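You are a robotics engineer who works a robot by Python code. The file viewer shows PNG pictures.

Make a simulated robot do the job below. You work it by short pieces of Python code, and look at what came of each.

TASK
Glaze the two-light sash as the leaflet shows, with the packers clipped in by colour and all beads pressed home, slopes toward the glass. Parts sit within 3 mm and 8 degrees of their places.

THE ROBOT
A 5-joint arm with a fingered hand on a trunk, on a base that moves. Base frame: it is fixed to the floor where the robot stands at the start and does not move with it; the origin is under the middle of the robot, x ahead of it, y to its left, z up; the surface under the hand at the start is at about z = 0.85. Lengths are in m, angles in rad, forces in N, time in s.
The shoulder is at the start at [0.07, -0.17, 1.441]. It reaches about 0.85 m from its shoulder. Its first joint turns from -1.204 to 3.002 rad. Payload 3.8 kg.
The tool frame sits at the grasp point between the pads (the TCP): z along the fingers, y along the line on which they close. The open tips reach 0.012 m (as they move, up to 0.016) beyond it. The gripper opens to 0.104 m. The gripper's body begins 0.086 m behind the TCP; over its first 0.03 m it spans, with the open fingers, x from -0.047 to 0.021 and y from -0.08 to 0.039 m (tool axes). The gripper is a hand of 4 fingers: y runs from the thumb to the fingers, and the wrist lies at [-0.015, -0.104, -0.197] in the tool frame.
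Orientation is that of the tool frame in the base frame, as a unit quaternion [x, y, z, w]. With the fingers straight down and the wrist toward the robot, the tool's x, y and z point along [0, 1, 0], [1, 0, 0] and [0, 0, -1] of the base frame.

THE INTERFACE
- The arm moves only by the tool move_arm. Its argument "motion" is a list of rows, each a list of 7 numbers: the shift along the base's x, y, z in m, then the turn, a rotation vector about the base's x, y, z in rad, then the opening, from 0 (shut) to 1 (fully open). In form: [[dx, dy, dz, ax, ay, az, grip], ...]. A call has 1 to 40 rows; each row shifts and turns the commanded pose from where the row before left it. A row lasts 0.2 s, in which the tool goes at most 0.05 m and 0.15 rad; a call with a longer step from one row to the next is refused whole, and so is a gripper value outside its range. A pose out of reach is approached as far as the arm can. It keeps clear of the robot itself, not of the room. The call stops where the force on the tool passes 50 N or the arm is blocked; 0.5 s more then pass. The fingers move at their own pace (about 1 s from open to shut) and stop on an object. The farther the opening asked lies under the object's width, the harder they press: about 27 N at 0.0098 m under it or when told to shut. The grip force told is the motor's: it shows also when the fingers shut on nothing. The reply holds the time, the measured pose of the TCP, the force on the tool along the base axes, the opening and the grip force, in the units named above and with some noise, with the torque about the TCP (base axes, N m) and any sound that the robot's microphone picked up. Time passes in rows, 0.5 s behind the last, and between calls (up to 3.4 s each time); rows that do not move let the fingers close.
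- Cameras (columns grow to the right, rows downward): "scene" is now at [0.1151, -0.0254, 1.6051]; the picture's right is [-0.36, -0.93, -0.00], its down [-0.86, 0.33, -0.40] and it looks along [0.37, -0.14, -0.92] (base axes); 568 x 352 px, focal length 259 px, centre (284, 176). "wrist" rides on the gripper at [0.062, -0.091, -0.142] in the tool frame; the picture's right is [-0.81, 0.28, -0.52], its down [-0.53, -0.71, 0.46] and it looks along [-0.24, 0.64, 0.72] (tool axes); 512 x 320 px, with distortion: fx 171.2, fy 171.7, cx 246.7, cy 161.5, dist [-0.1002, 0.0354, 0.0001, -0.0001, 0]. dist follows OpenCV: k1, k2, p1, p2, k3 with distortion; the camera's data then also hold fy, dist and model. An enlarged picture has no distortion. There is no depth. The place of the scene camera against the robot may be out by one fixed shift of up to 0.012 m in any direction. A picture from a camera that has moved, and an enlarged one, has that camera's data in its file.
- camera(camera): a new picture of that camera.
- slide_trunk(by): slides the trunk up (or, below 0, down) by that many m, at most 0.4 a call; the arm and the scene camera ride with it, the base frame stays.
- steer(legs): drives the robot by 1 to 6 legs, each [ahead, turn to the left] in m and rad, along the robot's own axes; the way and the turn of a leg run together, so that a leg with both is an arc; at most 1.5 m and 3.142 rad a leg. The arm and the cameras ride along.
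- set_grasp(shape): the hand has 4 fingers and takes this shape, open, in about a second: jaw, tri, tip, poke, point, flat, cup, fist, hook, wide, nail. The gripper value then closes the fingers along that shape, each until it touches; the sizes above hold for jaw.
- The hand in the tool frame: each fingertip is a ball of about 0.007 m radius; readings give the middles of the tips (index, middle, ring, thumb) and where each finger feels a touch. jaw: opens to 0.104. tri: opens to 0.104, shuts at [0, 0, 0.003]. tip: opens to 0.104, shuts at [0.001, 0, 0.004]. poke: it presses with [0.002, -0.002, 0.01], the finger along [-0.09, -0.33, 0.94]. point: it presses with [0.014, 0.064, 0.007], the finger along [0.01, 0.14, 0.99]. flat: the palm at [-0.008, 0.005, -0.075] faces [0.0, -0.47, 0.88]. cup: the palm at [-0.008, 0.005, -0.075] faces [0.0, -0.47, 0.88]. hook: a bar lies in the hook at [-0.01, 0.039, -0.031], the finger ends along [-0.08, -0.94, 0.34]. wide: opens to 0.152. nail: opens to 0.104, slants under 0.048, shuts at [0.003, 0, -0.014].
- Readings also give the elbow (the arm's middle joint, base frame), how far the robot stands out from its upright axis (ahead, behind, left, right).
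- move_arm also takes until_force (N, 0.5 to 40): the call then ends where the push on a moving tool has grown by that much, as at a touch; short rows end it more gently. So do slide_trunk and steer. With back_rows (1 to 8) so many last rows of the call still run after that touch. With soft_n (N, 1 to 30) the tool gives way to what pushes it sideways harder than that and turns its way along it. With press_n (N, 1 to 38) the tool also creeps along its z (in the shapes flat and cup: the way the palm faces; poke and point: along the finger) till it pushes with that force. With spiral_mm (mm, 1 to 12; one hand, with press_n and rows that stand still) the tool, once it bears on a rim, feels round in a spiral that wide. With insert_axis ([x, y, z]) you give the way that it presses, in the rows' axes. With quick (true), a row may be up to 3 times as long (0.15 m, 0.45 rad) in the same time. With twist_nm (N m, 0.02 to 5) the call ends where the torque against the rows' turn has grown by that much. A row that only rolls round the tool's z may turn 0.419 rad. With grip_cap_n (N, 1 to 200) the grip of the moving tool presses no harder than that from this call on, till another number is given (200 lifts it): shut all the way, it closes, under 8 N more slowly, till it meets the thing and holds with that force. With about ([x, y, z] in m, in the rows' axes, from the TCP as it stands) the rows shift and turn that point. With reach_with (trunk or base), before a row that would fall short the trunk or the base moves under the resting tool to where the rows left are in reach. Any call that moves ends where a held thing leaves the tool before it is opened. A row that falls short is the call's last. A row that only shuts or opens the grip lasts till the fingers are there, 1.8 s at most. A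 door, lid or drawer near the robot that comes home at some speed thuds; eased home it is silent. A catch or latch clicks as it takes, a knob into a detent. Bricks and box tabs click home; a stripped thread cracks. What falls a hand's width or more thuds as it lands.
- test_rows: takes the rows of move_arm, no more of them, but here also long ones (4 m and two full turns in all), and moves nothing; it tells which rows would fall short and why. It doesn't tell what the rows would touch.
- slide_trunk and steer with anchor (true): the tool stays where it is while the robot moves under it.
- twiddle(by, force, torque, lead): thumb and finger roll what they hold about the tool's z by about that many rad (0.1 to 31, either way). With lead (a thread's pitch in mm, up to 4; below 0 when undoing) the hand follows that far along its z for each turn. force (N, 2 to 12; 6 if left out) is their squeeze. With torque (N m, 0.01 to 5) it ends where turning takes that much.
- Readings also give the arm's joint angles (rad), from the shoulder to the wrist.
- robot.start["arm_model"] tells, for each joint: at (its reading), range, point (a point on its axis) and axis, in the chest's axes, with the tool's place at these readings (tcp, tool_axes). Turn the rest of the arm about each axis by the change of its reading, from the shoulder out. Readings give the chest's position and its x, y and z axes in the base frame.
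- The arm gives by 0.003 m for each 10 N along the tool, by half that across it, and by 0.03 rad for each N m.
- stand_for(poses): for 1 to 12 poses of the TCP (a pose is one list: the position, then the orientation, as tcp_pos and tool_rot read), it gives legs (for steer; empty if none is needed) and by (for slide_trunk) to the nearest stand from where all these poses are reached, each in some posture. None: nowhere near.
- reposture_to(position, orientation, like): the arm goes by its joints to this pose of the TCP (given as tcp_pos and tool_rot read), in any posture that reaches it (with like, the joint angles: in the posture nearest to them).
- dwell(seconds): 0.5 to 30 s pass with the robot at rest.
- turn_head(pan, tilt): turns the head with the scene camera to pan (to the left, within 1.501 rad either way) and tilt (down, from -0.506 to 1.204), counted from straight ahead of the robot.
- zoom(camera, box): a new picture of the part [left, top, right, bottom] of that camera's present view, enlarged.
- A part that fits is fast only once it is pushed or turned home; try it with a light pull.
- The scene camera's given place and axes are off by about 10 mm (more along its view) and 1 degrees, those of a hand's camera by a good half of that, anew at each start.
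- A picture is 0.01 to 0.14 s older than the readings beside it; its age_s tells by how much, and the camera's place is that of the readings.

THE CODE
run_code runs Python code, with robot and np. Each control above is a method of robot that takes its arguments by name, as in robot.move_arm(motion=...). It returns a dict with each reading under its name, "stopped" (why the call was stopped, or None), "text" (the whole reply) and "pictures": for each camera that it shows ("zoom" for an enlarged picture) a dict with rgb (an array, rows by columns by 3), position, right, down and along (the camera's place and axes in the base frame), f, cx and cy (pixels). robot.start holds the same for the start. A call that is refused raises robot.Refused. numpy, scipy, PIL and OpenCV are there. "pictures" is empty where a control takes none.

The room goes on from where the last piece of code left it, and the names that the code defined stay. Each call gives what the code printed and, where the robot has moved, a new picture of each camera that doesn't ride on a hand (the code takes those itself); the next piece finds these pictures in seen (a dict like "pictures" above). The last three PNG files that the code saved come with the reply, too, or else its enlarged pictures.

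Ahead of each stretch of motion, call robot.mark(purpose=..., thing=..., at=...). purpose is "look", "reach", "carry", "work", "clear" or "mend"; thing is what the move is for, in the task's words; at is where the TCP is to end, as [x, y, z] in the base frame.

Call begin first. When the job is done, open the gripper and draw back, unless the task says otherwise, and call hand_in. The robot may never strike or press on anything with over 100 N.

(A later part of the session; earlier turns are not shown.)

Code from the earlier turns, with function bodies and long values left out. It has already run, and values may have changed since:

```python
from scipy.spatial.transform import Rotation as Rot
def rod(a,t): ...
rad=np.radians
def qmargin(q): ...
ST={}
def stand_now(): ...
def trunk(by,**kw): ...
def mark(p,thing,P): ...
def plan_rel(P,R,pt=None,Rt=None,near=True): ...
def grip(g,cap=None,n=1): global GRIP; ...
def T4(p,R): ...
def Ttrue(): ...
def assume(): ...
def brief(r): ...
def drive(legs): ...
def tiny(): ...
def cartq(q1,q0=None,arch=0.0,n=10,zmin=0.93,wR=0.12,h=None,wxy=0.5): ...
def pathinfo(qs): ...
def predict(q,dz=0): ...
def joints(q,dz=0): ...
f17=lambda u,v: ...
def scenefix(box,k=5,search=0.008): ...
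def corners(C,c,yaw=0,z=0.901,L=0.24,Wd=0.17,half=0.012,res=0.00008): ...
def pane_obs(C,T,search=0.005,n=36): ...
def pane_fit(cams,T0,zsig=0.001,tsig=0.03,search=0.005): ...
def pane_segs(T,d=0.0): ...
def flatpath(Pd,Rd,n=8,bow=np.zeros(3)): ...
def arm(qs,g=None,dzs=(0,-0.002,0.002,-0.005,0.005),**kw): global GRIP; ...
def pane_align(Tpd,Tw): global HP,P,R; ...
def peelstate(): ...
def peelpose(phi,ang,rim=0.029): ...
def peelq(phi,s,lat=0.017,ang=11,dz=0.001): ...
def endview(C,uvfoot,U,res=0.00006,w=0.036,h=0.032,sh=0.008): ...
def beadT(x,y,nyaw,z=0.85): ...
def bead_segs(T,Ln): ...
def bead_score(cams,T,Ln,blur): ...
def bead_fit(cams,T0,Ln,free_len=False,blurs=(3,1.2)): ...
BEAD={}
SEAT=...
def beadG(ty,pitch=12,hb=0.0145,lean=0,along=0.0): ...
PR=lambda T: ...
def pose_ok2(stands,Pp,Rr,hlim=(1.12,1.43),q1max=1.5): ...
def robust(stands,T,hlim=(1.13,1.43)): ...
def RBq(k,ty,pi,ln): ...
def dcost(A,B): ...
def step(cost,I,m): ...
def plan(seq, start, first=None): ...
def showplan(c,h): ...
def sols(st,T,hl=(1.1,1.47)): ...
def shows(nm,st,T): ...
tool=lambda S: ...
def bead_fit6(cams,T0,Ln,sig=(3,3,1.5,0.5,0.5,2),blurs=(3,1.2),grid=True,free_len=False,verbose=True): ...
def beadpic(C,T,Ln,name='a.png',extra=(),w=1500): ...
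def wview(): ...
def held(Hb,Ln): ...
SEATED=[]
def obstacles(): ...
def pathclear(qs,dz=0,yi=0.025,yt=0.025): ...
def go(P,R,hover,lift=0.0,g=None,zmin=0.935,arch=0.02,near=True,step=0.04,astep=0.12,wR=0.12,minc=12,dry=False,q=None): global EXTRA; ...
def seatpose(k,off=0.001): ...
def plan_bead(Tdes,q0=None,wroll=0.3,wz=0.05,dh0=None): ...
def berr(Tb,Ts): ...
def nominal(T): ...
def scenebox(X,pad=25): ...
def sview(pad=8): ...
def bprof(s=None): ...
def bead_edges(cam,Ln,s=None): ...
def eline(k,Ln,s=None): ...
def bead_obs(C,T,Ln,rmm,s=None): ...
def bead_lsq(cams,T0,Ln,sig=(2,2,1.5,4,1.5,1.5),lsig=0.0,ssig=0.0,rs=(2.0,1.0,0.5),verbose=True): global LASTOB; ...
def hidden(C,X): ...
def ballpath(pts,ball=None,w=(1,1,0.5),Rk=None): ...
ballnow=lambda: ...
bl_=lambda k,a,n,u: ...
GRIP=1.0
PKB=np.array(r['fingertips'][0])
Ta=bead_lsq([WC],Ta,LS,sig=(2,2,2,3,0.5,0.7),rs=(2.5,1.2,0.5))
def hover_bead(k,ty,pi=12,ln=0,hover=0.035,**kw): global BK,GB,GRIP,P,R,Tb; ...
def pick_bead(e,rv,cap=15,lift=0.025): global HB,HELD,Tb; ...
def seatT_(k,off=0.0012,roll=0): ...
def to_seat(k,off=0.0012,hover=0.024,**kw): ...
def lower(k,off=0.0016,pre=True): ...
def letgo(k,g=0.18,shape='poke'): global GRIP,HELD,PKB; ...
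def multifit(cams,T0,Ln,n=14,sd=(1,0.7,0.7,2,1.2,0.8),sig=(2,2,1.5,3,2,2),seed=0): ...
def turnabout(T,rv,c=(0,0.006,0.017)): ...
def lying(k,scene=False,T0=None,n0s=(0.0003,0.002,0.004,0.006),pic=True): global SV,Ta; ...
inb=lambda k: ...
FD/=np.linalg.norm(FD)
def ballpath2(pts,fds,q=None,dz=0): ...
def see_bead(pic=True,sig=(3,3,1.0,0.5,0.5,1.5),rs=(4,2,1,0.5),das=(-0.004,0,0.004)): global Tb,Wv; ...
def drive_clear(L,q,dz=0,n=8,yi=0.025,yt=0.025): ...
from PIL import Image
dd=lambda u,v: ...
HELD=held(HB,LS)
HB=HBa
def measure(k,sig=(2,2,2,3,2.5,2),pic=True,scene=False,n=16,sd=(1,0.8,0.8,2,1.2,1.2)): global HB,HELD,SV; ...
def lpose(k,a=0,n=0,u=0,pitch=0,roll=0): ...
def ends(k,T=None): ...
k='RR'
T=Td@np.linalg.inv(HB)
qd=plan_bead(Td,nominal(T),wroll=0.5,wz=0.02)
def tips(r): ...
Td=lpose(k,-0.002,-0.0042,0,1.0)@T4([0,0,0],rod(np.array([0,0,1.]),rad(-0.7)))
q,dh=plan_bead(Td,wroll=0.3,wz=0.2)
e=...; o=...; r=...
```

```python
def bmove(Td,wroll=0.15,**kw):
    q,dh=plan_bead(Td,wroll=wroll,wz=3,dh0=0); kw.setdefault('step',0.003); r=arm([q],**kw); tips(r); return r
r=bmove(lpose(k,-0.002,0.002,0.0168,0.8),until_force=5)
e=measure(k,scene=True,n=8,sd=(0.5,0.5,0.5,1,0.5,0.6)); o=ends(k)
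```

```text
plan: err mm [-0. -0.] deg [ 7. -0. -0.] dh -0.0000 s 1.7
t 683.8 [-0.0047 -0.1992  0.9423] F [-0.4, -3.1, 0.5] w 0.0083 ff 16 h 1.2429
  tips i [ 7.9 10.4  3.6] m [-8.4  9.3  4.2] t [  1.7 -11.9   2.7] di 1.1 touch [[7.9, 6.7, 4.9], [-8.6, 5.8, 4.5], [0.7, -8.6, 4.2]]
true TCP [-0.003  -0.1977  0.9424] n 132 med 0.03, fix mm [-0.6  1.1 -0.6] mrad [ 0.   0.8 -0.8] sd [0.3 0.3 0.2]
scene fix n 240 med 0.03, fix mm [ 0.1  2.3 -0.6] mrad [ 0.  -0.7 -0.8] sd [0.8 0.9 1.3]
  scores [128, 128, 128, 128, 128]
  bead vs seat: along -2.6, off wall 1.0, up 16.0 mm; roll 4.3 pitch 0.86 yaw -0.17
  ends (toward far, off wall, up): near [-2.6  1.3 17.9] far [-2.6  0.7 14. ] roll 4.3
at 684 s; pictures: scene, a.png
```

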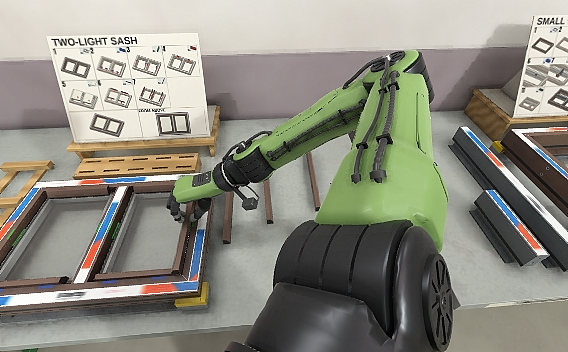

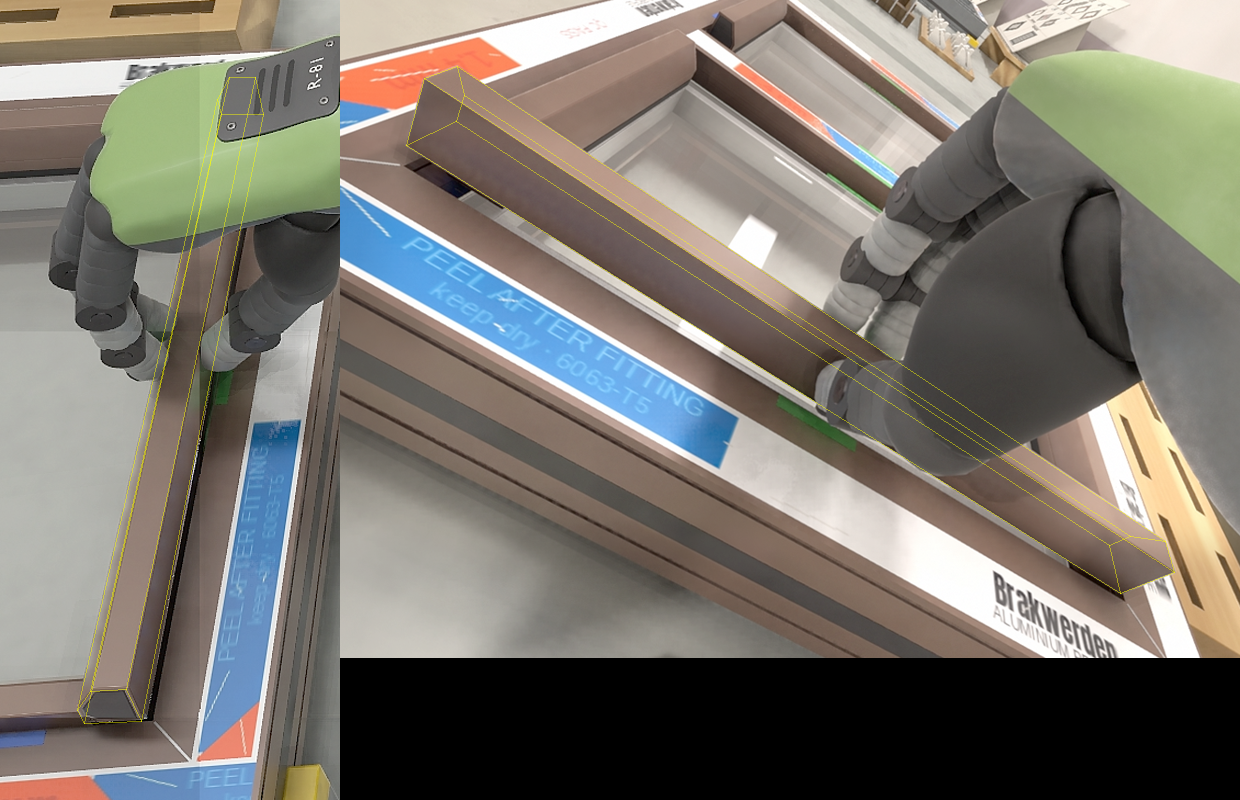

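```python
def bnow(k):
    D=np.linalg.inv(SEAT[k])@Ttrue()@HB; sg=SEAT[k][0,0]; rv=np.degrees(Rot.from_matrix(D[:3,:3]).as_rotvec()); return dict(a=D[0,3]*sg,n=D[1,3],u=D[2,3],pitch=rv[1]*sg,roll=rv[0])
def brel(k,da=0,dn=0,dpitch=0,droll=0,dyaw=0):
    """the held bead's pose shifted in the seat's axes, turned about the middle of its bottom"""
    T=Ttrue()@HB; sg=SEAT[k][0,0]; A=SEAT[k][:3,:3]; c=(T@[0,0.0085,0,1])[:3]
    Rr=A@Rot.from_rotvec(rad(np.array([droll,sg*dpitch,dyaw],float))).as_matrix()@A.T
    return T4(c+A@[sg*da,dn,0],Rr)@T4(-c,np.eye(3))@T
for kw in (dict(da=0.004),dict(dn=0.002),dict(droll=-2),dict(dpitch=-0.5),dict(dyaw=0.5)):
    print(kw); plan_bead(brel(k,**kw),wroll=2,wz=0.001)
tiny()
```

```text
{'da': 0.004}
  plan: err mm [-0. -0.] deg [ 0. -0. -0.] dh -0.0002 s 1.7
{'dn': 0.002}
  plan: err mm [-0. -0.] deg [ 0. -0. -0.] dh -0.0030 s 1.7
{'droll': -2}
  plan: err mm [-0. -0.] deg [ 0. -0. -0.] dh -0.0027 s 1.7
{'dpitch': -0.5}
  plan: err mm [0. 0.] deg [-0.  0.  0.] dh 0.0002 s 1.7
{'dyaw': 0.5}
  plan: err mm [-0. -0.] deg [ 0. -0. -0.] dh -0.0003 s 1.7
at 684 s; pictures: a.png
```

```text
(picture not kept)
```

```python
r=trunk(-0.0035,until_force=3); tips(r)
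e=measure(k,scene=True,n=5,sd=(0.5,0.5,0.5,1,0.4,0.4),pic=False); o=ends(k)
if o['far'][2]<12:
    q,dh=plan_bead(brel(k,da=0.0015-o['far'][0]/1000),wroll=1,wz=1,dh0=0 if False else None); r=arm([q],step=0.002,until_force=4); tips(r)
e=measure(k,scene=True,n=5,sd=(0.5,0.5,0.5,1,0.4,0.4)); o=ends(k)
```

```text
t 684.7 [-0.0033 -0.1983  0.9398] F [-1.7, -1.3, -0.5] w 0.0075 ff 15 h 1.2405
  tips i [ 8.7 10.3  4.5] m [-8.4  9.3  4.2] t [  1.7 -11.9   2.7] di 1.0 touch [[9.0, 6.3, 5.2], [-7.9, 5.5, 5.2], [0.9, -8.1, 4.4]]
true TCP [-0.0026 -0.1977  0.9391] n 133 med 0.04, fix mm [-0.1  1.1 -1.5] mrad [-0.8 -0.1  0. ] sd [0.3 0.3 0.2]
scene fix n 235 med 0.03, fix mm [ 0.4  2.4 -0.6] mrad [ 0.1 -0.4 -0.7] sd [0.7 0.9 1.2]
  scores [116, 116, 115, 115, 115]
  bead vs seat: along -2.5, off wall 1.1, up 12.5 mm; roll 4.2 pitch 1.08 yaw -0.11
  ends (toward far, off wall, up): near [-2.5  1.3 14.9] far [-2.5  0.9 10. ] roll 4.2
  plan: err mm [-0. -0.] deg [ 0.1 -0.  -0. ] dh -0.0000 s 1.7
t 685.6 [ 0.0002 -0.1995  0.9408] F [-2.2, -0.6, -1.7] w 0.0074 ff 15 h 1.2422
  tips i [ 8.7 10.3  4.5] m [-9.  10.8  4.2] t [  1.7 -11.9   2.7] di -0.5 touch [[9.3, 6.5, 5.2], [-8.0, 5.5, 5.5], [0.9, -6.5, 3.8]]
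true TCP [ 0.0008 -0.1979  0.9397] n 134 med 0.04, fix mm [-0.3  1.  -0.7] mrad [-1.1 -0.8 -0.5] sd [0.3 0.3 0.2]
scene fix n 235 med 0.03, fix mm [ 0.5  2.3 -0.6] mrad [ 0.1 -0.4 -0.7] sd [0.7 0.9 1.2]
  scores [120, 120, 117, 117, 117]
  bead vs seat: along 0.8, off wall 0.6, up 13.1 mm; roll 3.3 pitch 1.75 yaw 0.14
  ends (toward far, off wall, up): near [ 0.9  0.2 17. ] far [0.8 1.1 9.2] roll 3.3
at 686 s; pictures: scene, a.png
```

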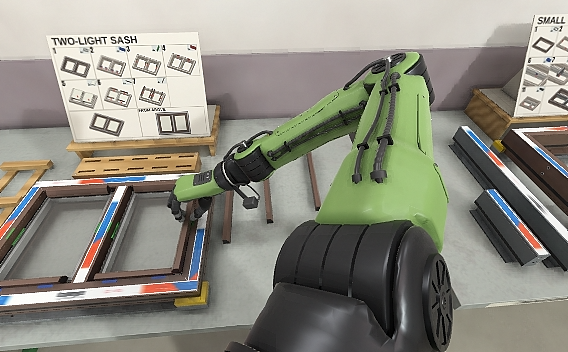

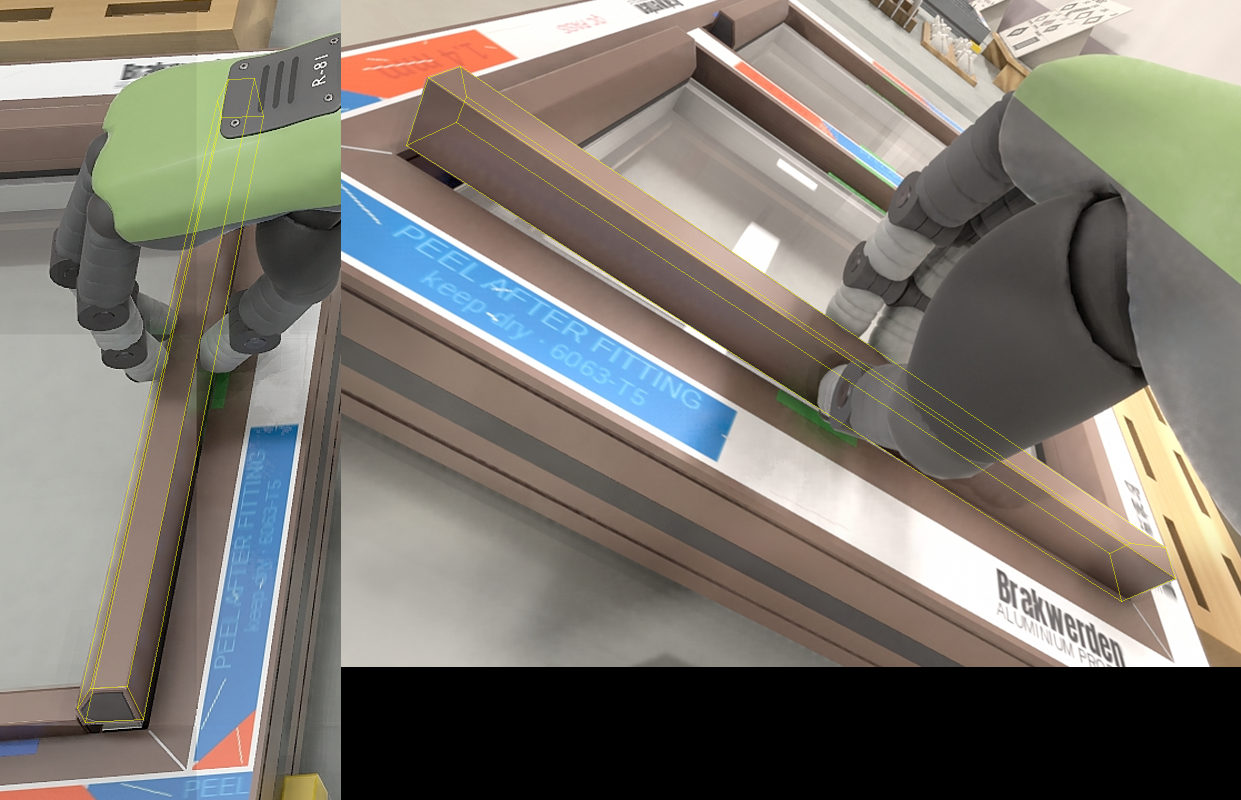

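```python
r=trunk(-0.009,until_force=6); tips(r)
e=measure(k,scene=True,n=8,sd=(0.5,0.5,0.5,1,0.8,0.4)); o=ends(k)
```

```text
t 686.9 [-0.0001 -0.2001  0.9352] F [-2.4, -2.8, 0.1] w 0.0074 ff 15 h 1.2357 the force on the tool changed by as much as was asked; the c
  tips i [ 8.7 10.3  4.5] m [-9.  10.8  4.2] t [  1.7 -11.9   2.7] di -0.5 touch [[9.3, 5.0, 5.0], [-8.3, 5.1, 4.3], [0.6, -8.1, 3.9]]
true TCP [-0.0002 -0.1975  0.9342] n 130 med 0.04, fix mm [ 0.2  1.  -0.4] mrad [ 0.1  1.1 -1.7] sd [0.4 0.3 0.2]
scene fix n 235 med 0.03, fix mm [ 0.5  2.5 -0.6] mrad [ 0.1 -0.5 -0.7] sd [0.7 0.9 1.2]
  scores [120, 119, 118, 118, 70]
  bead vs seat: along 0.2, off wall 1.4, up 7.7 mm; roll 4.0 pitch -0.79 yaw 0.03
  ends (toward far, off wall, up): near [0.2 1.4 5.9] far [0.1 1.4 9.4] roll 4.0
at 687 s; pictures: scene, a.png
```

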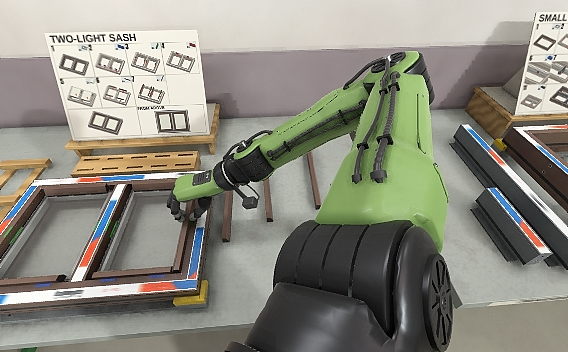

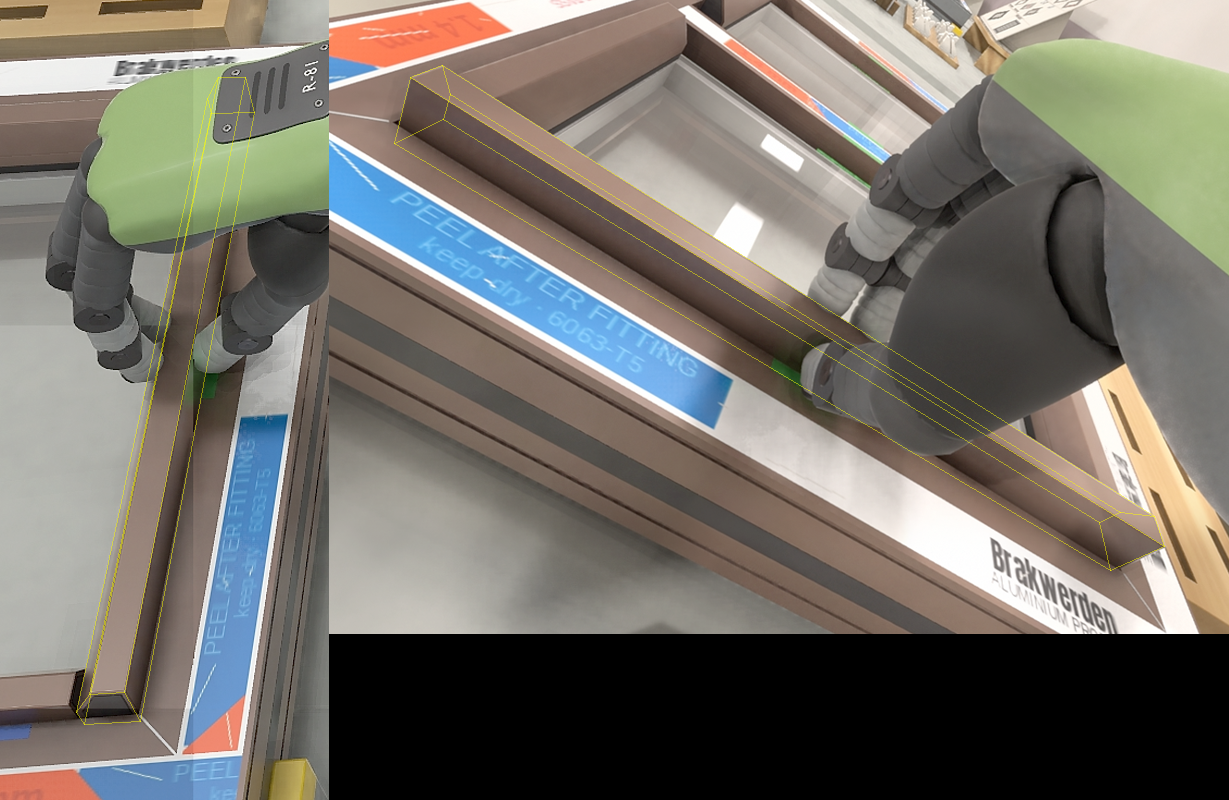

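```python
def letgo(k,g=0.18,shape='poke',up=0.02):
    global HELD,GRIP,PKB
    r=grip(g,cap=200); HELD=np.zeros((0,3)); trunk(up)
    if shape: brief(robot.set_grasp(shape=shape)); GRIP=1.0; PKB=np.array([0.0022,0.0011,0.0036])
    e=lying(k,scene=True,n0s=(0,0.001)); ends(k,Ta); print(inb(k), np.round(SEAT[k][:3,:3].T@ST['Rt']@FD,2)); return e
e=letgo(k)
```

```text
t 688.4 [-0.0008 -0.1979  0.9352] F [0.3, 0.5, 3.6] w 0.0187 ff 0 h 1.2340
  tips [0.009, 0.0159, 0.0036] [0.0016, -0.0156, 0.0022]
t 689.3 [-0.0004 -0.2003  0.9542] F [0.7, -0.5, 0.1] w 0.0183 ff 0 h 1.2547
t 690.9 [-0.0018 -0.1994  0.9551] F [-0.2, -0.1, -0.1] w 0.0001 ff 0 h 1.2549
true TCP [ 0.0003 -0.1972  0.9536] n 162 med 0.03, fix mm [-0.3  0.5 -1.1] mrad [-1.   0.1 -0.9] sd [0.3 0.2 0.2]
scene fix n 257 med 0.04, fix mm [-0.   2.6 -0.7] mrad [-0.1 -0.9 -0.9] sd [0.8 0.9 1.3]
  scores [70, 72, 106, 105]
  bead vs seat: along -0.2, off wall 1.0, up 0.4 mm; roll 1.5 pitch -0.28 yaw -0.30
  ends (toward far, off wall, up): near [-0.2  1.7 -0.3] far [-0.2  0.3  1. ] roll 1.5
[-2.   8.1 46.2] [ 0.1   0.05 -0.99]
at 691 s; pictures: scene, a.png
```

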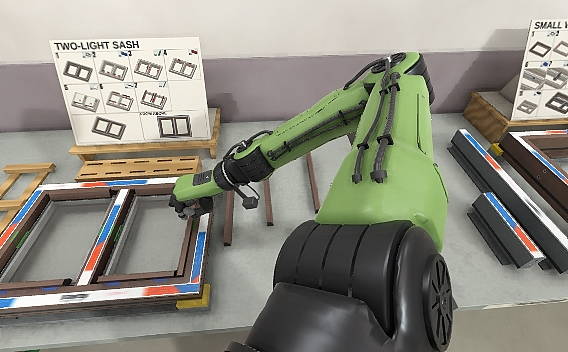

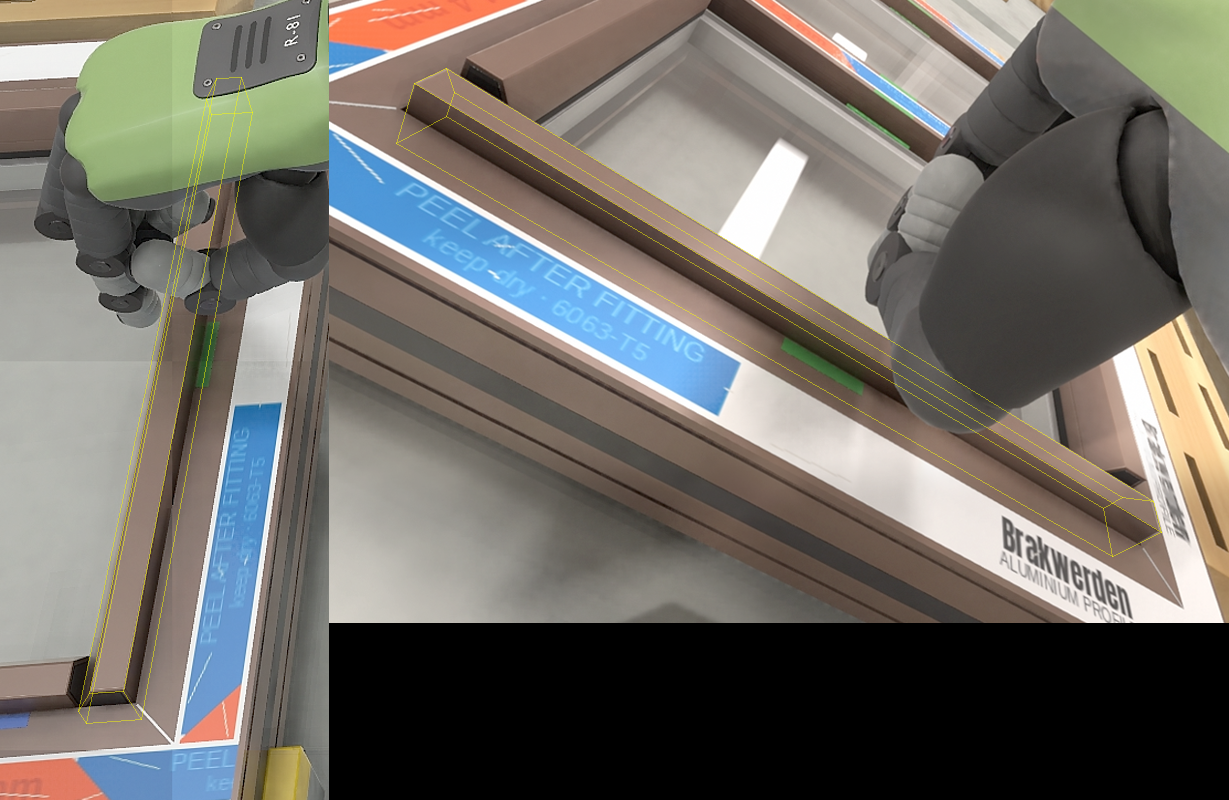

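```python
mark('work','long bead',ST['pt']-[0,0,0.019]); r=trunk(-0.028,until_force=20); print(r.get('heard'),r['touch'])
e=lying(k,scene=True,n0s=(0,0.001)); ends(k,Ta); print(inb(k))
```

```text
t 693.4 [-0.0004 -0.195   0.9344] F [-0.8, -1.4, 8.4] w 0.0001 ff 0 h 1.2284 the force on the tool changed by as much as was asked; the c snap
snap [[0.0029, -0.0037, 0.0059], None, None, None]
true TCP [ 0.0003 -0.1933  0.9339] n 134 med 0.03, fix mm [ 0.3  0.4 -0.7] mrad [-0.5  0.2 -0.8] sd [0.3 0.3 0.2]
scene fix n 241 med 0.04, fix mm [ 0.3  2.3 -0.6] mrad [ 0.  -0.6 -0.8] sd [0.7 0.9 1.2]
  scores [99, 100, 97, 97]
  bead vs seat: along -0.4, off wall 0.8, up 0.5 mm; roll 1.3 pitch -0.04 yaw -0.07
  ends (toward far, off wall, up): near [-0.4  0.9  0.4] far [-0.4  0.6  0.6] roll 1.3
[-2.  12.  26.5]
at 693 s; pictures: scene, a.png
```

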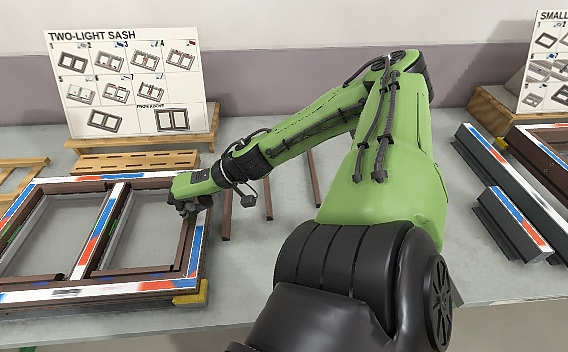

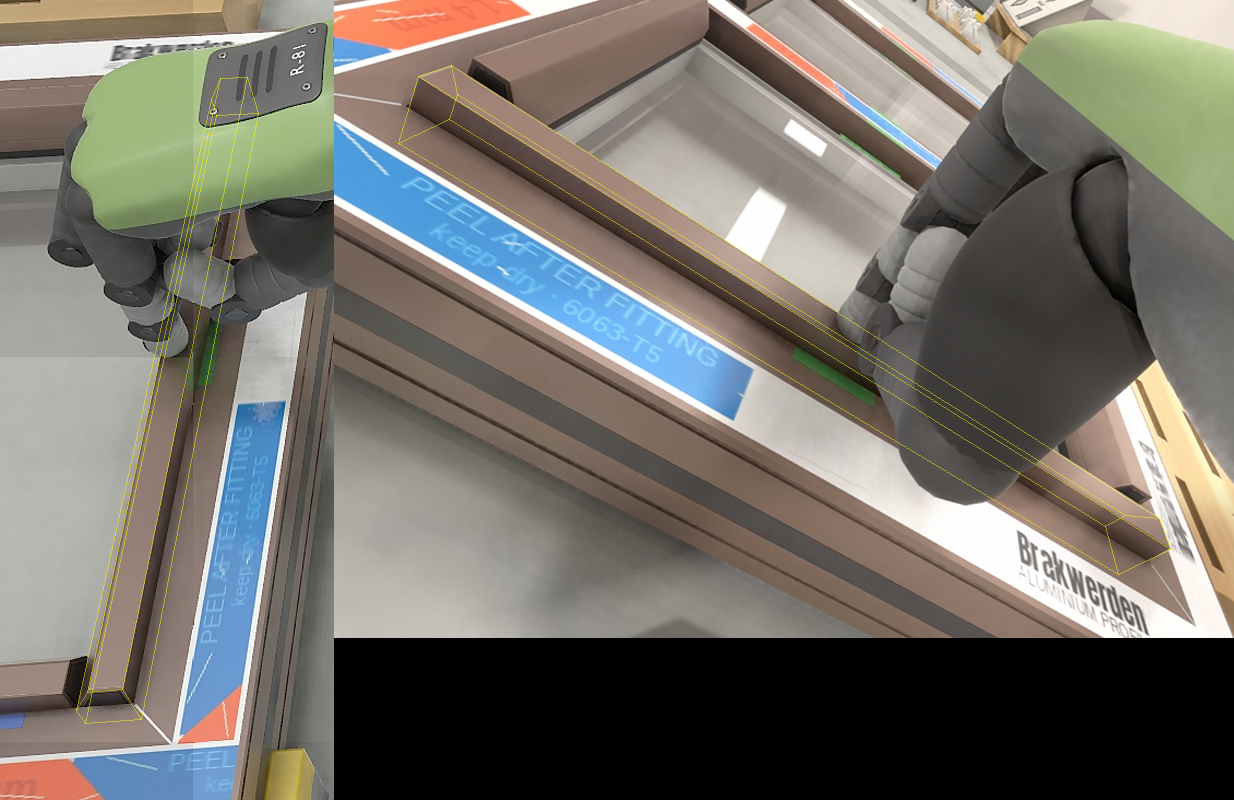

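```python
SEATED.append('RR'); print(r['text'][-300:])
ims=[]
for box in ([85,66,133,104],[118,64,166,102],[85,96,133,134],[135,96,190,136]):
    C=robot.zoom(camera='scene',box=box)['pictures']['zoom']; ims.append(Image.fromarray(np.asarray(C['rgb']).astype(np.uint8)).resize((852,528),Image.LANCZOS))
W=Image.new('RGB',(1704,1056))
for i,im in enumerate(ims): W.paste(im,((i%2)*852,(i//2)*528))
W.save('a.png')
```

```text
, 0.309, 0.576]
chest position: [-0.1768, -0.4497, 1.2284]
chest axes: [[0.7015, 0.7127, 0.0003], [-0.7127, 0.7015, 0.0001], [-0.0001, -0.0003, 1.0]]
head pan, tilt: [-1.098, 0.801]
heard: snap
stopped: the force on the tool changed by as much as was asked; the commanded pose is now the measured one
at 693 s; pictures: a.png
```

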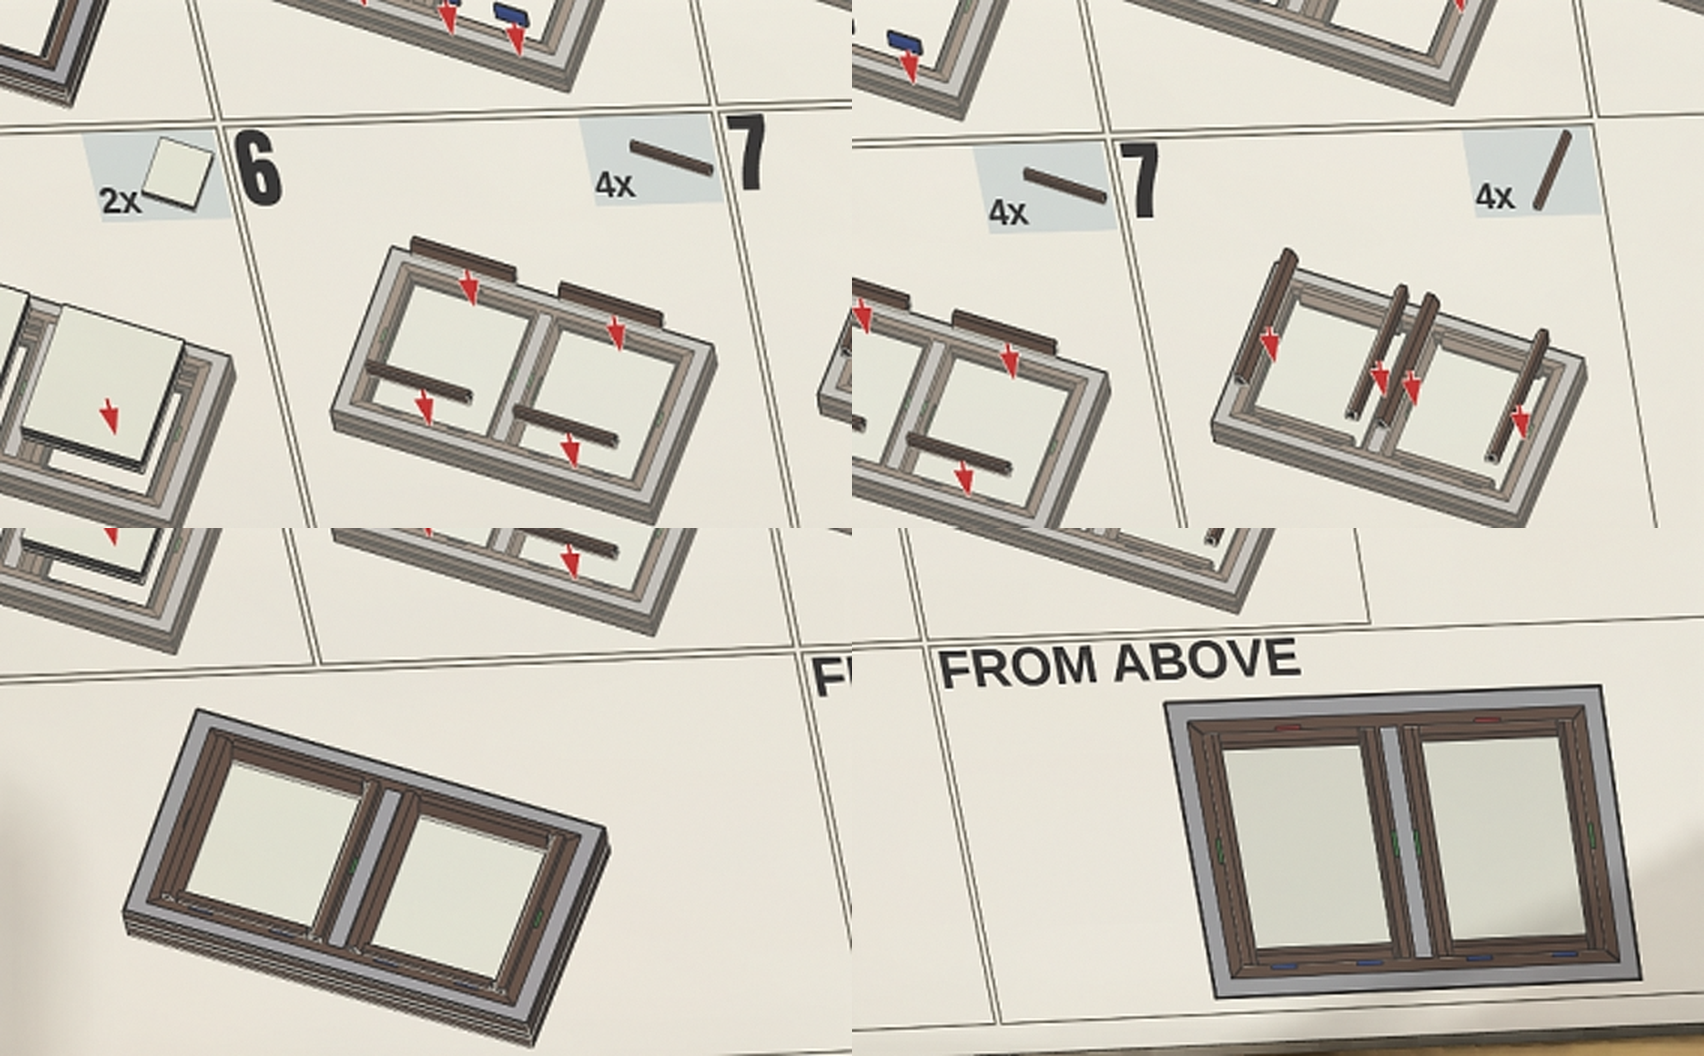

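```python
res3=[]
for order in [('L2','L1','L3'),('L2','L3','L1'),('L3','L2','L1')]:
    for odd in ('L2','L3'):
        for oty in 'TF':
            for sF in (('LL','RL'),('RL','LL')):
                f=list(sF); seq=[(b,'LR',oty) if b==odd else (b,f.pop(0),'F') for b in order]
                c,h=plan(seq,stand_now()); res3.append((c,seq,h))
res3.sort(key=lambda r:r[0])
for c,seq,h in res3[:4]: print(seq); showplan(c,h)
s=stand_now(); shows('L3',s,BEAD['L3'][0]@beadG('T',12)); shows('L2',s,BEAD['L2'][0]@beadG('T',12))
for a in (74,82,90,98): shows('LR %d'%a,(s[0],s[1],rad(a)),SEAT['LR']@beadG('T',12)); shows('   L2F',(s[0],s[1],rad(a)),BEAD['L2'][0]@beadG('F',8))
tiny()
```

```text
[('L3', 'LR', 'T'), ('L2', 'LL', 'F'), ('L1', 'RL', 'F')]
cost 1.77
    ('L3', 'T', 8, 0) [-0.505 -0.47  58.004] m 0.23 h 1.38
    ('LR', 'T', 8, 0) [-0.505 -0.43  98.007] m 0.38 h 1.37
    ('L2', 'F', 8, 0) [-0.505 -0.43  98.007] m 0.12 h 1.39
    ('LL', 'F', 8, 0) [-0.535 -0.19  82.006] m 0.12 h 1.31
    ('L1', 'F', 8, -8) [-0.535 -0.19  82.006] m 0.14 h 1.42
    ('RL', 'F', 8, -8) [-0.535 -0.19  82.006] m 0.11 h 1.44
[('L2', 'LR', 'T'), ('L3', 'RL', 'F'), ('L1', 'LL', 'F')]
cost 1.81
    ('L2', 'T', 12, 8) [-0.505 -0.47  74.005] m 0.20 h 1.41
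    ('LR', 'T', 12, 8) [-0.475 -0.39  74.005] m 0.48 h 1.15
    ('L3', 'F', 8, -8) [-0.475 -0.39  74.005] m 0.10 h 1.38
    ('RL', 'F', 8, -8) [-0.475 -0.39  74.005] m 0.12 h 1.29
    ('L1', 'F', 8, 8) [-0.475 -0.39  50.004] m 0.24 h 1.19
    ('LL', 'F', 8, 8) [-0.475 -0.39  90.007] m 0.19 h 1.14
[('L3', 'LL', 'F'), ('L2', 'LR', 'T'), ('L1', 'RL', 'F')]
cost 1.83
    ('L3', 'F', 8, 0) [-0.535 -0.47  42.003] m 0.20 h 1.13
    ('LL', 'F', 8, 0) [-0.595 -0.23  74.005] m 0.18 h 1.17
    ('L2', 'T', 12, 0) [-0.595 -0.23  58.004] m 0.14 h 1.31
    ('LR', 'T', 12, 0) [-0.595 -0.23  58.004] m 0.49 h 1.14
    ('L1', 'F', 8, -8) [-0.595 -0.23  58.004] m 0.10 h 1.29
    ('RL', 'F', 8, -8) [-0.595 -0.23  58.004] m 0.21 h 1.27
[('L3', 'LR', 'T'), ('L2', 'RL', 'F'), ('L1', 'LL', 'F')]
cost 1.84
    ('L3', 'T', 8, 0) [-0.505 -0.47  58.004] m 0.23 h 1.38
    ('LR', 'T', 8, 0) [-0.505 -0.43  98.007] m 0.38 h 1.37
    ('L2', 'F', 8, 0) [-0.505 -0.43  98.007] m 0.12 h 1.39
    ('RL', 'F', 8, 0) [ -0.505  -0.39  106.008] m 0.10 h 1.44
    ('L1', 'F', 8, 8) [ -0.505  -0.39  106.008] m 0.12 h 1.41
    ('LL', 'F', 8, 8) [-0.505 -0.39  98.007] m 0.13 h 1.20
L3 ['h 1.413 m 0.32 s 1.5 [ 0.25  0.68  0.77 -1.69  2.2 ]']
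L2 []
LR 74 ['h 1.110 m 0.31 s 1.8 [-0.56  2.25  1.88 -0.04  2.09]']
   L2F ['h 1.361 m 0.05 s 0.7 [-1.1   1.44  1.23  0.49  1.17]']
LR 82 ['h 1.221 m 0.47 s 1.2 [-0.69  1.89  1.85 -0.17  1.8 ]']
   L2F ['h 1.386 m 0.06 s 0.7 [-1.1   1.26  1.09  0.57  1.11]']
LR 90 ['h 1.307 m 0.44 s 1.2 [-0.72  1.55  1.74 -0.17  1.55]']
   L2F ['h 1.405 m 0.08 s 0.8 [-1.07  1.09  0.92  0.67  1.07]']
LR 98 ['h 1.391 m 0.47 s 1.2 [-0.68  1.23  1.53 -0.07  1.32]']
   L2F ['h 1.417 m 0.12 s 0.9 [-1.03  0.94  0.7   0.8   1.04]']
at 693 s; pictures: a.png
```

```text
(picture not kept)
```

```python
assume(); P,R=PR(BEAD['L3'][0]@beadG('T',12)); q_,dh=plan_rel(P,R,near=False); up=dh+0.035
qs=go(P,R,0.035,zmin=0.94,arch=0.0,near=False,dry=True)
for q in qs: p_,R_=predict(q,up); print(np.round(p_,3),np.round(R_[:,2],2),np.round(q,2),np.round(joints(q,up)[2],2))
tiny()
```

```text
path: rows 30, lowest 0.662, highest TCP 0.935, most tilt 22 deg +0.225 h 1.418 [ 0.25  0.68  0.76 -1.67  2.2 ]
  clear {'L3': (21.0, 'thumb', '38/38')}
[ 0.005 -0.22   1.121] [-0.1   0.34 -0.94] [-0.67  1.57  2.05  0.01  1.37] [ 0.   -0.62  1.44]
[ 0.01  -0.25   1.082] [-0.16  0.3  -0.94] [-0.74  1.51  2.01 -0.04  1.47] [-0.   -0.63  1.42]
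[ 0.017 -0.282  1.044] [-0.14  0.28 -0.95] [-0.78  1.37  2.04 -0.26  1.56] [-0.03 -0.66  1.38]
[ 0.029 -0.317  1.009] [-0.04  0.27 -0.96] [-0.72  1.1   2.1  -0.69  1.59] [-0.08 -0.69  1.32]
[ 0.048 -0.351  0.979] [ 0.03  0.14 -0.99] [-0.5   0.78  2.08 -1.26  1.58] [-0.14 -0.66  1.23]
[ 0.072 -0.383  0.958] [-0.06 -0.06 -1.  ] [-0.2   0.62  1.84 -1.75  1.65] [-0.14 -0.58  1.18]
[ 0.099 -0.416  0.945] [-0.16 -0.16 -0.97] [ 0.03  0.59  1.48 -1.97  1.81] [-0.11 -0.53  1.17]
[ 0.127 -0.451  0.933] [-0.16 -0.2  -0.97] [ 0.16  0.61  1.17 -1.96  1.98] [-0.09 -0.5   1.18]
[ 0.155 -0.49   0.92 ] [-0.1  -0.21 -0.97] [ 0.22  0.64  0.94 -1.85  2.11] [-0.08 -0.49  1.2 ]
[ 0.182 -0.529  0.905] [-0.01 -0.21 -0.98] [ 0.25  0.68  0.76 -1.67  2.2 ] [-0.06 -0.49  1.2 ]
at 693 s; pictures: a.png
```

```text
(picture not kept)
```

```python
mark('clear','long bead',ST['pt']+[0,0,up]); trunk(up)
e,rv=hover_bead('L3','T',12,0,arch=0.01)
```

```text
t 696.5 [ 0.0001 -0.1967  1.1553] F [0.3, 0.2, 0.2] w 0.0001 ff 0 h 1.4541
t 697.4 [-0.0004 -0.1966  1.1558] F [0.4, -0.5, 0.2] w 0.0950 ff 0 h 1.4541
  path: rows 30, lowest 0.887, highest TCP 1.158, most tilt 22 deg +0.000 h 1.418 [ 0.25  0.68  0.76 -1.67  2.2 ]
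  clear {'L3': (22.2, 'thumb', '34/34')}
t 704.5 [ 0.1821 -0.5316  0.9055] F [0.5, 0.2, 0.5] w 0.0360 ff 0 h 1.4541
  scores [109, 109, 107]
  bead [ 0.1825 -0.5226  0.8496] n-yaw -91.9
  hand err (along, across, up) [-0.2  1.6 34.9] deg [0.3 0.2 0. ]
at 705 s; pictures: scene, a.png
```

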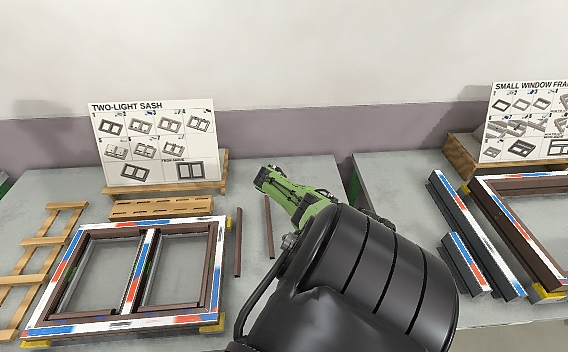

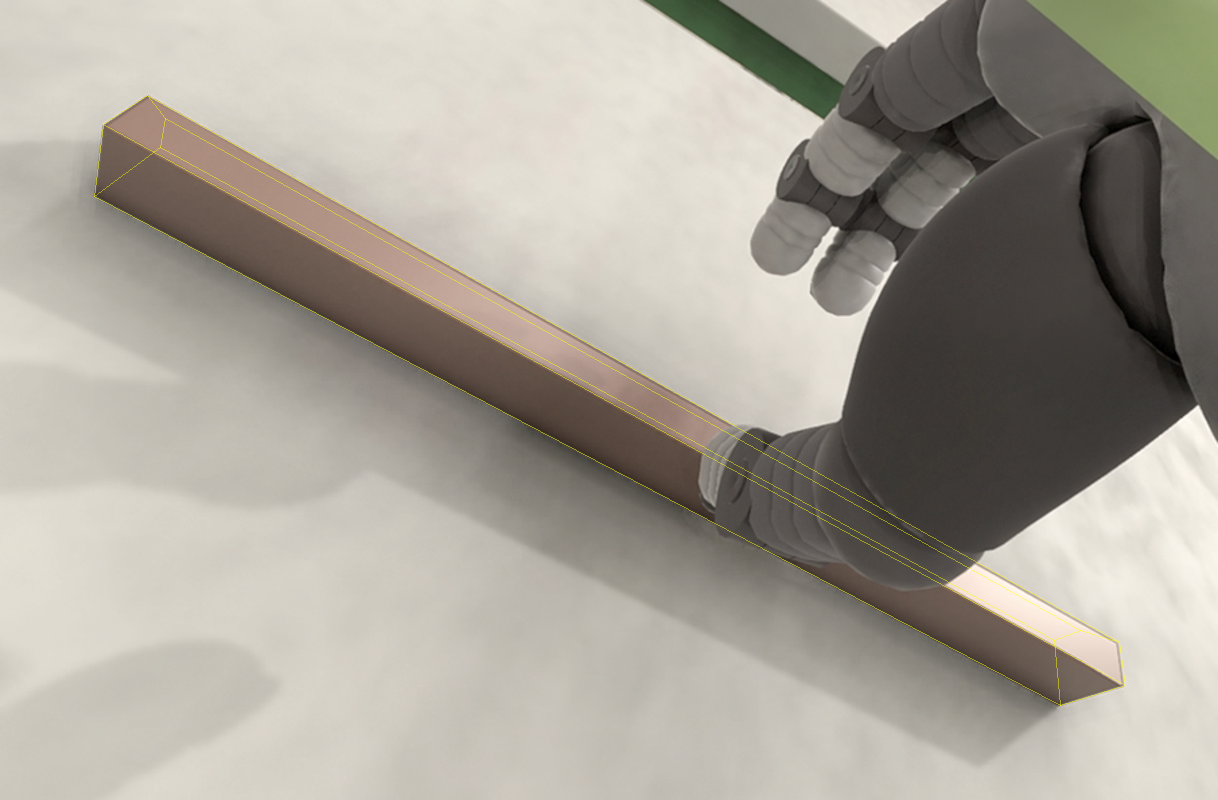

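```python
pick_bead(e,rv,lift=0.05)
k='LR'; assume(); s=stand_now(); Td=lpose(k,-0.002,-0.004,0,1.0); T=Td@np.linalg.inv(HB)
for a in (90,94,98): shows('LR %d'%a,(s[0],s[1],rad(a)),T)
a=96; h1,q1=max(sols((s[0],s[1],rad(a)),T),key=lambda u:qmargin(u[1])); L=[(0,rad(a)-s[2])]; print(h1,drive_clear(L,q1,0),predict(q1)[0])
EXTRA=HELD[[0,1,-2,-1]]; qs=cartq(q1,arch=0.04,zmin=0.94,n=14,wR=0.3); EXTRA=np.zeros((0,3)); print(pathinfo(qs),pathclear(qs))
for q in qs: p_,R_=predict(q); X=p_+HELD@R_.T; print(np.round(p_,3),np.round(R_[:,2],2),np.round(q,2),np.round(X[0],2),np.round(X[-1],2))
```

```text
t 707.3 [ 0.1826 -0.5325  0.8704] F [-0.4, -0.5, -0.4] w 0.0360 ff 0 h 1.4194
  scores [91, 98, 83]
  bead [ 0.183  -0.523   0.8502] n-yaw -91.9
  hand err (along, across, up) [-0.1  2.2 -0.1] deg [0.3 0.2 0.1]
t 709.0 [ 0.1826 -0.5326  0.8706] F [-0.6, 0.6, -0.4] w 0.0125 ff 13 h 1.4195
  tips [0.0095, 0.0101, 0.004] [0.0002, -0.0166, 0.0034]
t 709.8 [ 0.1824 -0.5323  0.8708] F [-0.2, -0.4, 2.6] w 0.0083 ff 15 h 1.4195
t 710.8 [ 0.1815 -0.5313  0.9207] F [0.2, 0.9, 0.3] w 0.0079 ff 15 h 1.4693
[[0.0091, 0.0038, 0.0046], [-0.0082, 0.0049, 0.0049], None, [-0.0002, -0.0096, 0.0041]]
  bead [ 0.1826 -0.5231  0.8992] n [110] med 0.02 moved [-0.3  0.4 -0.7] [-1.63  0.52  1.28] sd [0.6 0.3 0.3] [0.43 0.3  0.25]  
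  touches on the bead [[-8.8, 12.4, 17.3], [8.6, 13.2, 17.4], [0.3, -0.9, 14.7]] turned [-1.6  0.6  1.3]
LR 90 ['h 1.312 m 0.47 s 1.3 [-0.68  1.48  1.75 -0.19  1.5 ]']
LR 94 ['h 1.358 m 0.49 s 1.3 [-0.67  1.3   1.64 -0.14  1.37]']
LR 98 ['h 1.406 m 0.52 s 1.3 [-0.63  1.14  1.5  -0.06  1.25]']
1.3817171086108544 {} [ 0.1723 -0.3694  1.0114]
rows 22, lowest 0.902, highest TCP 1.013, most tilt 16 deg {}
[ 0.209 -0.539  0.928] [ 0.03 -0.19 -0.98] [ 0.19  0.72  0.83 -1.57  2.08] [ 0.33 -0.51  0.91] [ 0.08 -0.57  0.91]
[ 0.232 -0.542  0.937] [ 0.06 -0.17 -0.98] [ 0.13  0.76  0.91 -1.47  1.96] [ 0.35 -0.49  0.92] [ 0.12 -0.59  0.91]
[ 0.253 -0.537  0.946] [ 0.1  -0.16 -0.98] [ 0.07  0.79  0.98 -1.37  1.85] [ 0.36 -0.46  0.93] [ 0.15 -0.61  0.92]
[ 0.268 -0.524  0.954] [ 0.13 -0.14 -0.98] [ 0.01  0.82  1.05 -1.26  1.75] [ 0.36 -0.43  0.93] [ 0.18 -0.62  0.93]
[ 0.278 -0.507  0.962] [ 0.17 -0.13 -0.98] [-0.05  0.85  1.13 -1.15  1.65] [ 0.35 -0.4   0.94] [ 0.21 -0.62  0.94]
[ 0.283 -0.488  0.97 ] [ 0.2  -0.1  -0.97] [-0.11  0.88  1.21 -1.05  1.58] [ 0.33 -0.37  0.95] [ 0.24 -0.61  0.95]
[ 0.281 -0.469  0.979] [ 0.24 -0.07 -0.97] [-0.19  0.91  1.29 -0.94  1.53] [ 0.3  -0.34  0.96] [ 0.26 -0.6   0.96]
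[ 0.273 -0.452  0.988] [ 0.26 -0.02 -0.96] [-0.28  0.96  1.37 -0.82  1.51] [ 0.27 -0.32  0.97] [ 0.28 -0.58  0.97]
[ 0.26  -0.436  0.997] [ 0.27  0.03 -0.96] [-0.38  1.03  1.45 -0.7   1.5 ] [ 0.24 -0.31  0.98] [ 0.29 -0.56  0.98]
[ 0.242 -0.423  0.997] [ 0.25  0.07 -0.97] [-0.46  1.07  1.49 -0.57  1.49] [ 0.2  -0.3   0.98] [ 0.29 -0.54  0.97]
[ 0.223 -0.409  0.997] [ 0.22  0.1  -0.97] [-0.53  1.1   1.53 -0.46  1.46] [ 0.16 -0.3   0.98] [ 0.29 -0.52  0.97]
[ 0.206 -0.395  1.   ] [ 0.2   0.14 -0.97] [-0.58  1.14  1.55 -0.35  1.42] [ 0.13 -0.29  0.98] [ 0.28 -0.5   0.98]
[ 0.189 -0.382  1.005] [ 0.17  0.16 -0.97] [-0.62  1.18  1.57 -0.23  1.36] [ 0.1  -0.29  0.99] [ 0.28 -0.47  0.98]
[ 0.172 -0.369  1.011] [ 0.15  0.19 -0.97] [-0.65  1.22  1.58 -0.1   1.31] [ 0.07 -0.3   0.99] [ 0.28 -0.44  0.99]
at 711 s; pictures: scene, a.png
```

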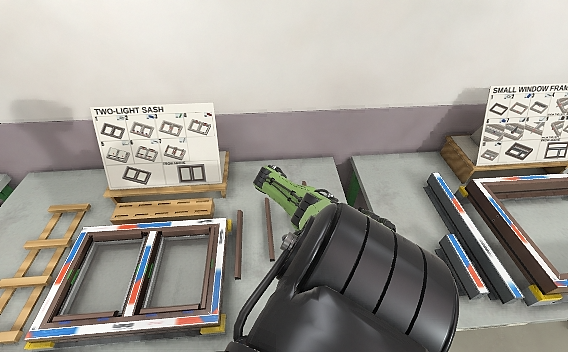

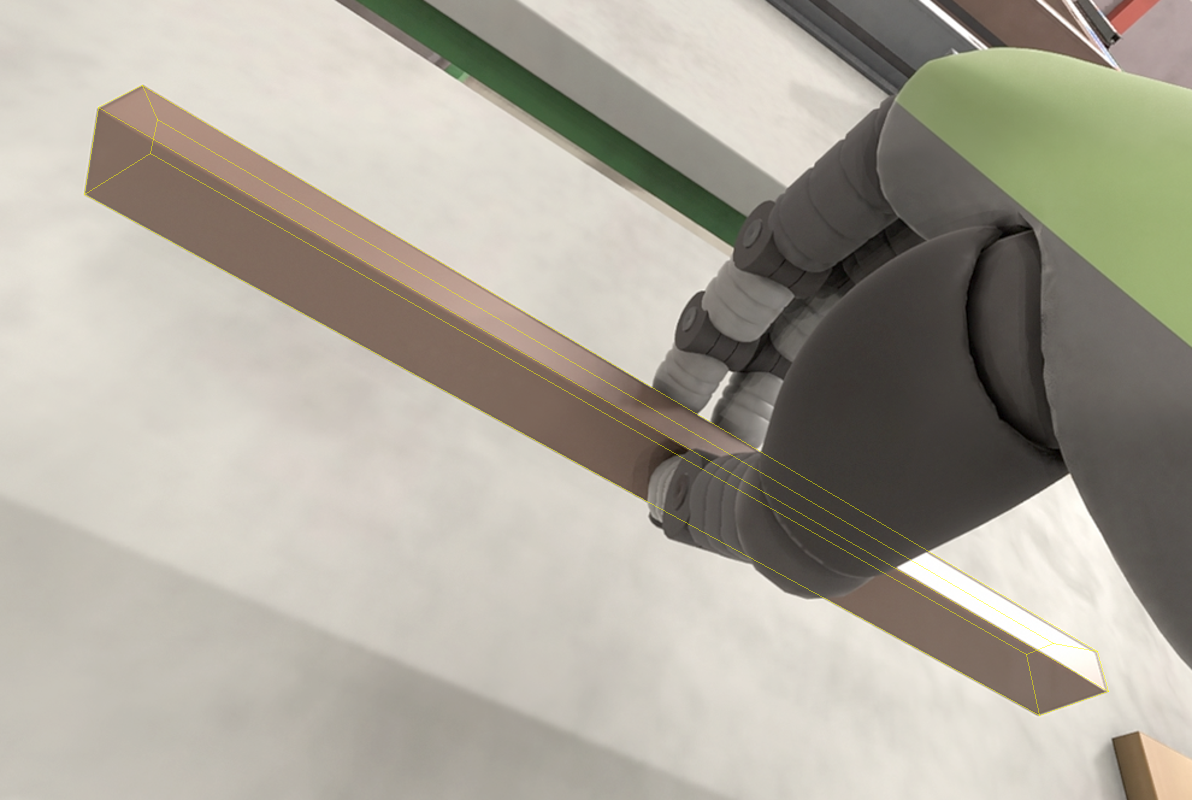

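```python
mark('carry','long bead',T[:3,3]); r=arm(qs,step=0.035,astep=0.11); tips(r)
r=drive(L); tips(r); e=measure(k,scene=True,sd=(1,0.8,0.8,2,1,1)); o=ends(k)
```

```text
t 716.0 [ 0.1723 -0.3677  1.0124] F [-1.0, 0.3, -1.0] w 0.0073 ff 14 h 1.4688
  tips i [8.9 8.7 4.3] m [-8.   9.7  4. ] t [  0.  -13.4   3.1] di -1.0 touch [[7.7, 5.7, 4.8], [-7.8, 5.8, 5.4], [0.4, -8.1, 4.1]]
t 718.6 [-0.0038  0.0219  1.012 ] F [0.2, -0.2, -0.2] w 0.0073 ff 15 h 1.4685
  stand -0.475 -0.424 96.2
  tips i [8.  8.3 3.7] m [-8.3  9.   3.1] t [  0.  -13.4   3.1] di -0.7 touch [[8.7, 5.5, 4.6], [-7.0, 4.5, 6.0], [0.0, -7.9, 3.9]]
true TCP [-0.0034  0.0236  1.0114] n 138 med 0.04, fix mm [ 0.5  0.9 -0.4] mrad [-1.8 -0.4 -1.3] sd [0.3 0.2 0.2]
scene fix n 217 med 0.04, fix mm [ 0.3  1.8 -0.3] mrad [ 0.5 -0.1 -0.5] sd [1.1 1.5 1.3]
  scores [136, 134, 133, 133, 133]
  bead vs seat: along -3.1, off wall 0.8, up 85.6 mm; roll -0.1 pitch -0.07 yaw -0.19
  ends (toward far, off wall, up): near [-3.1  1.3 85.4] far [-3.1  0.4 85.7] roll -0.1
at 719 s; pictures: scene, a.png
```

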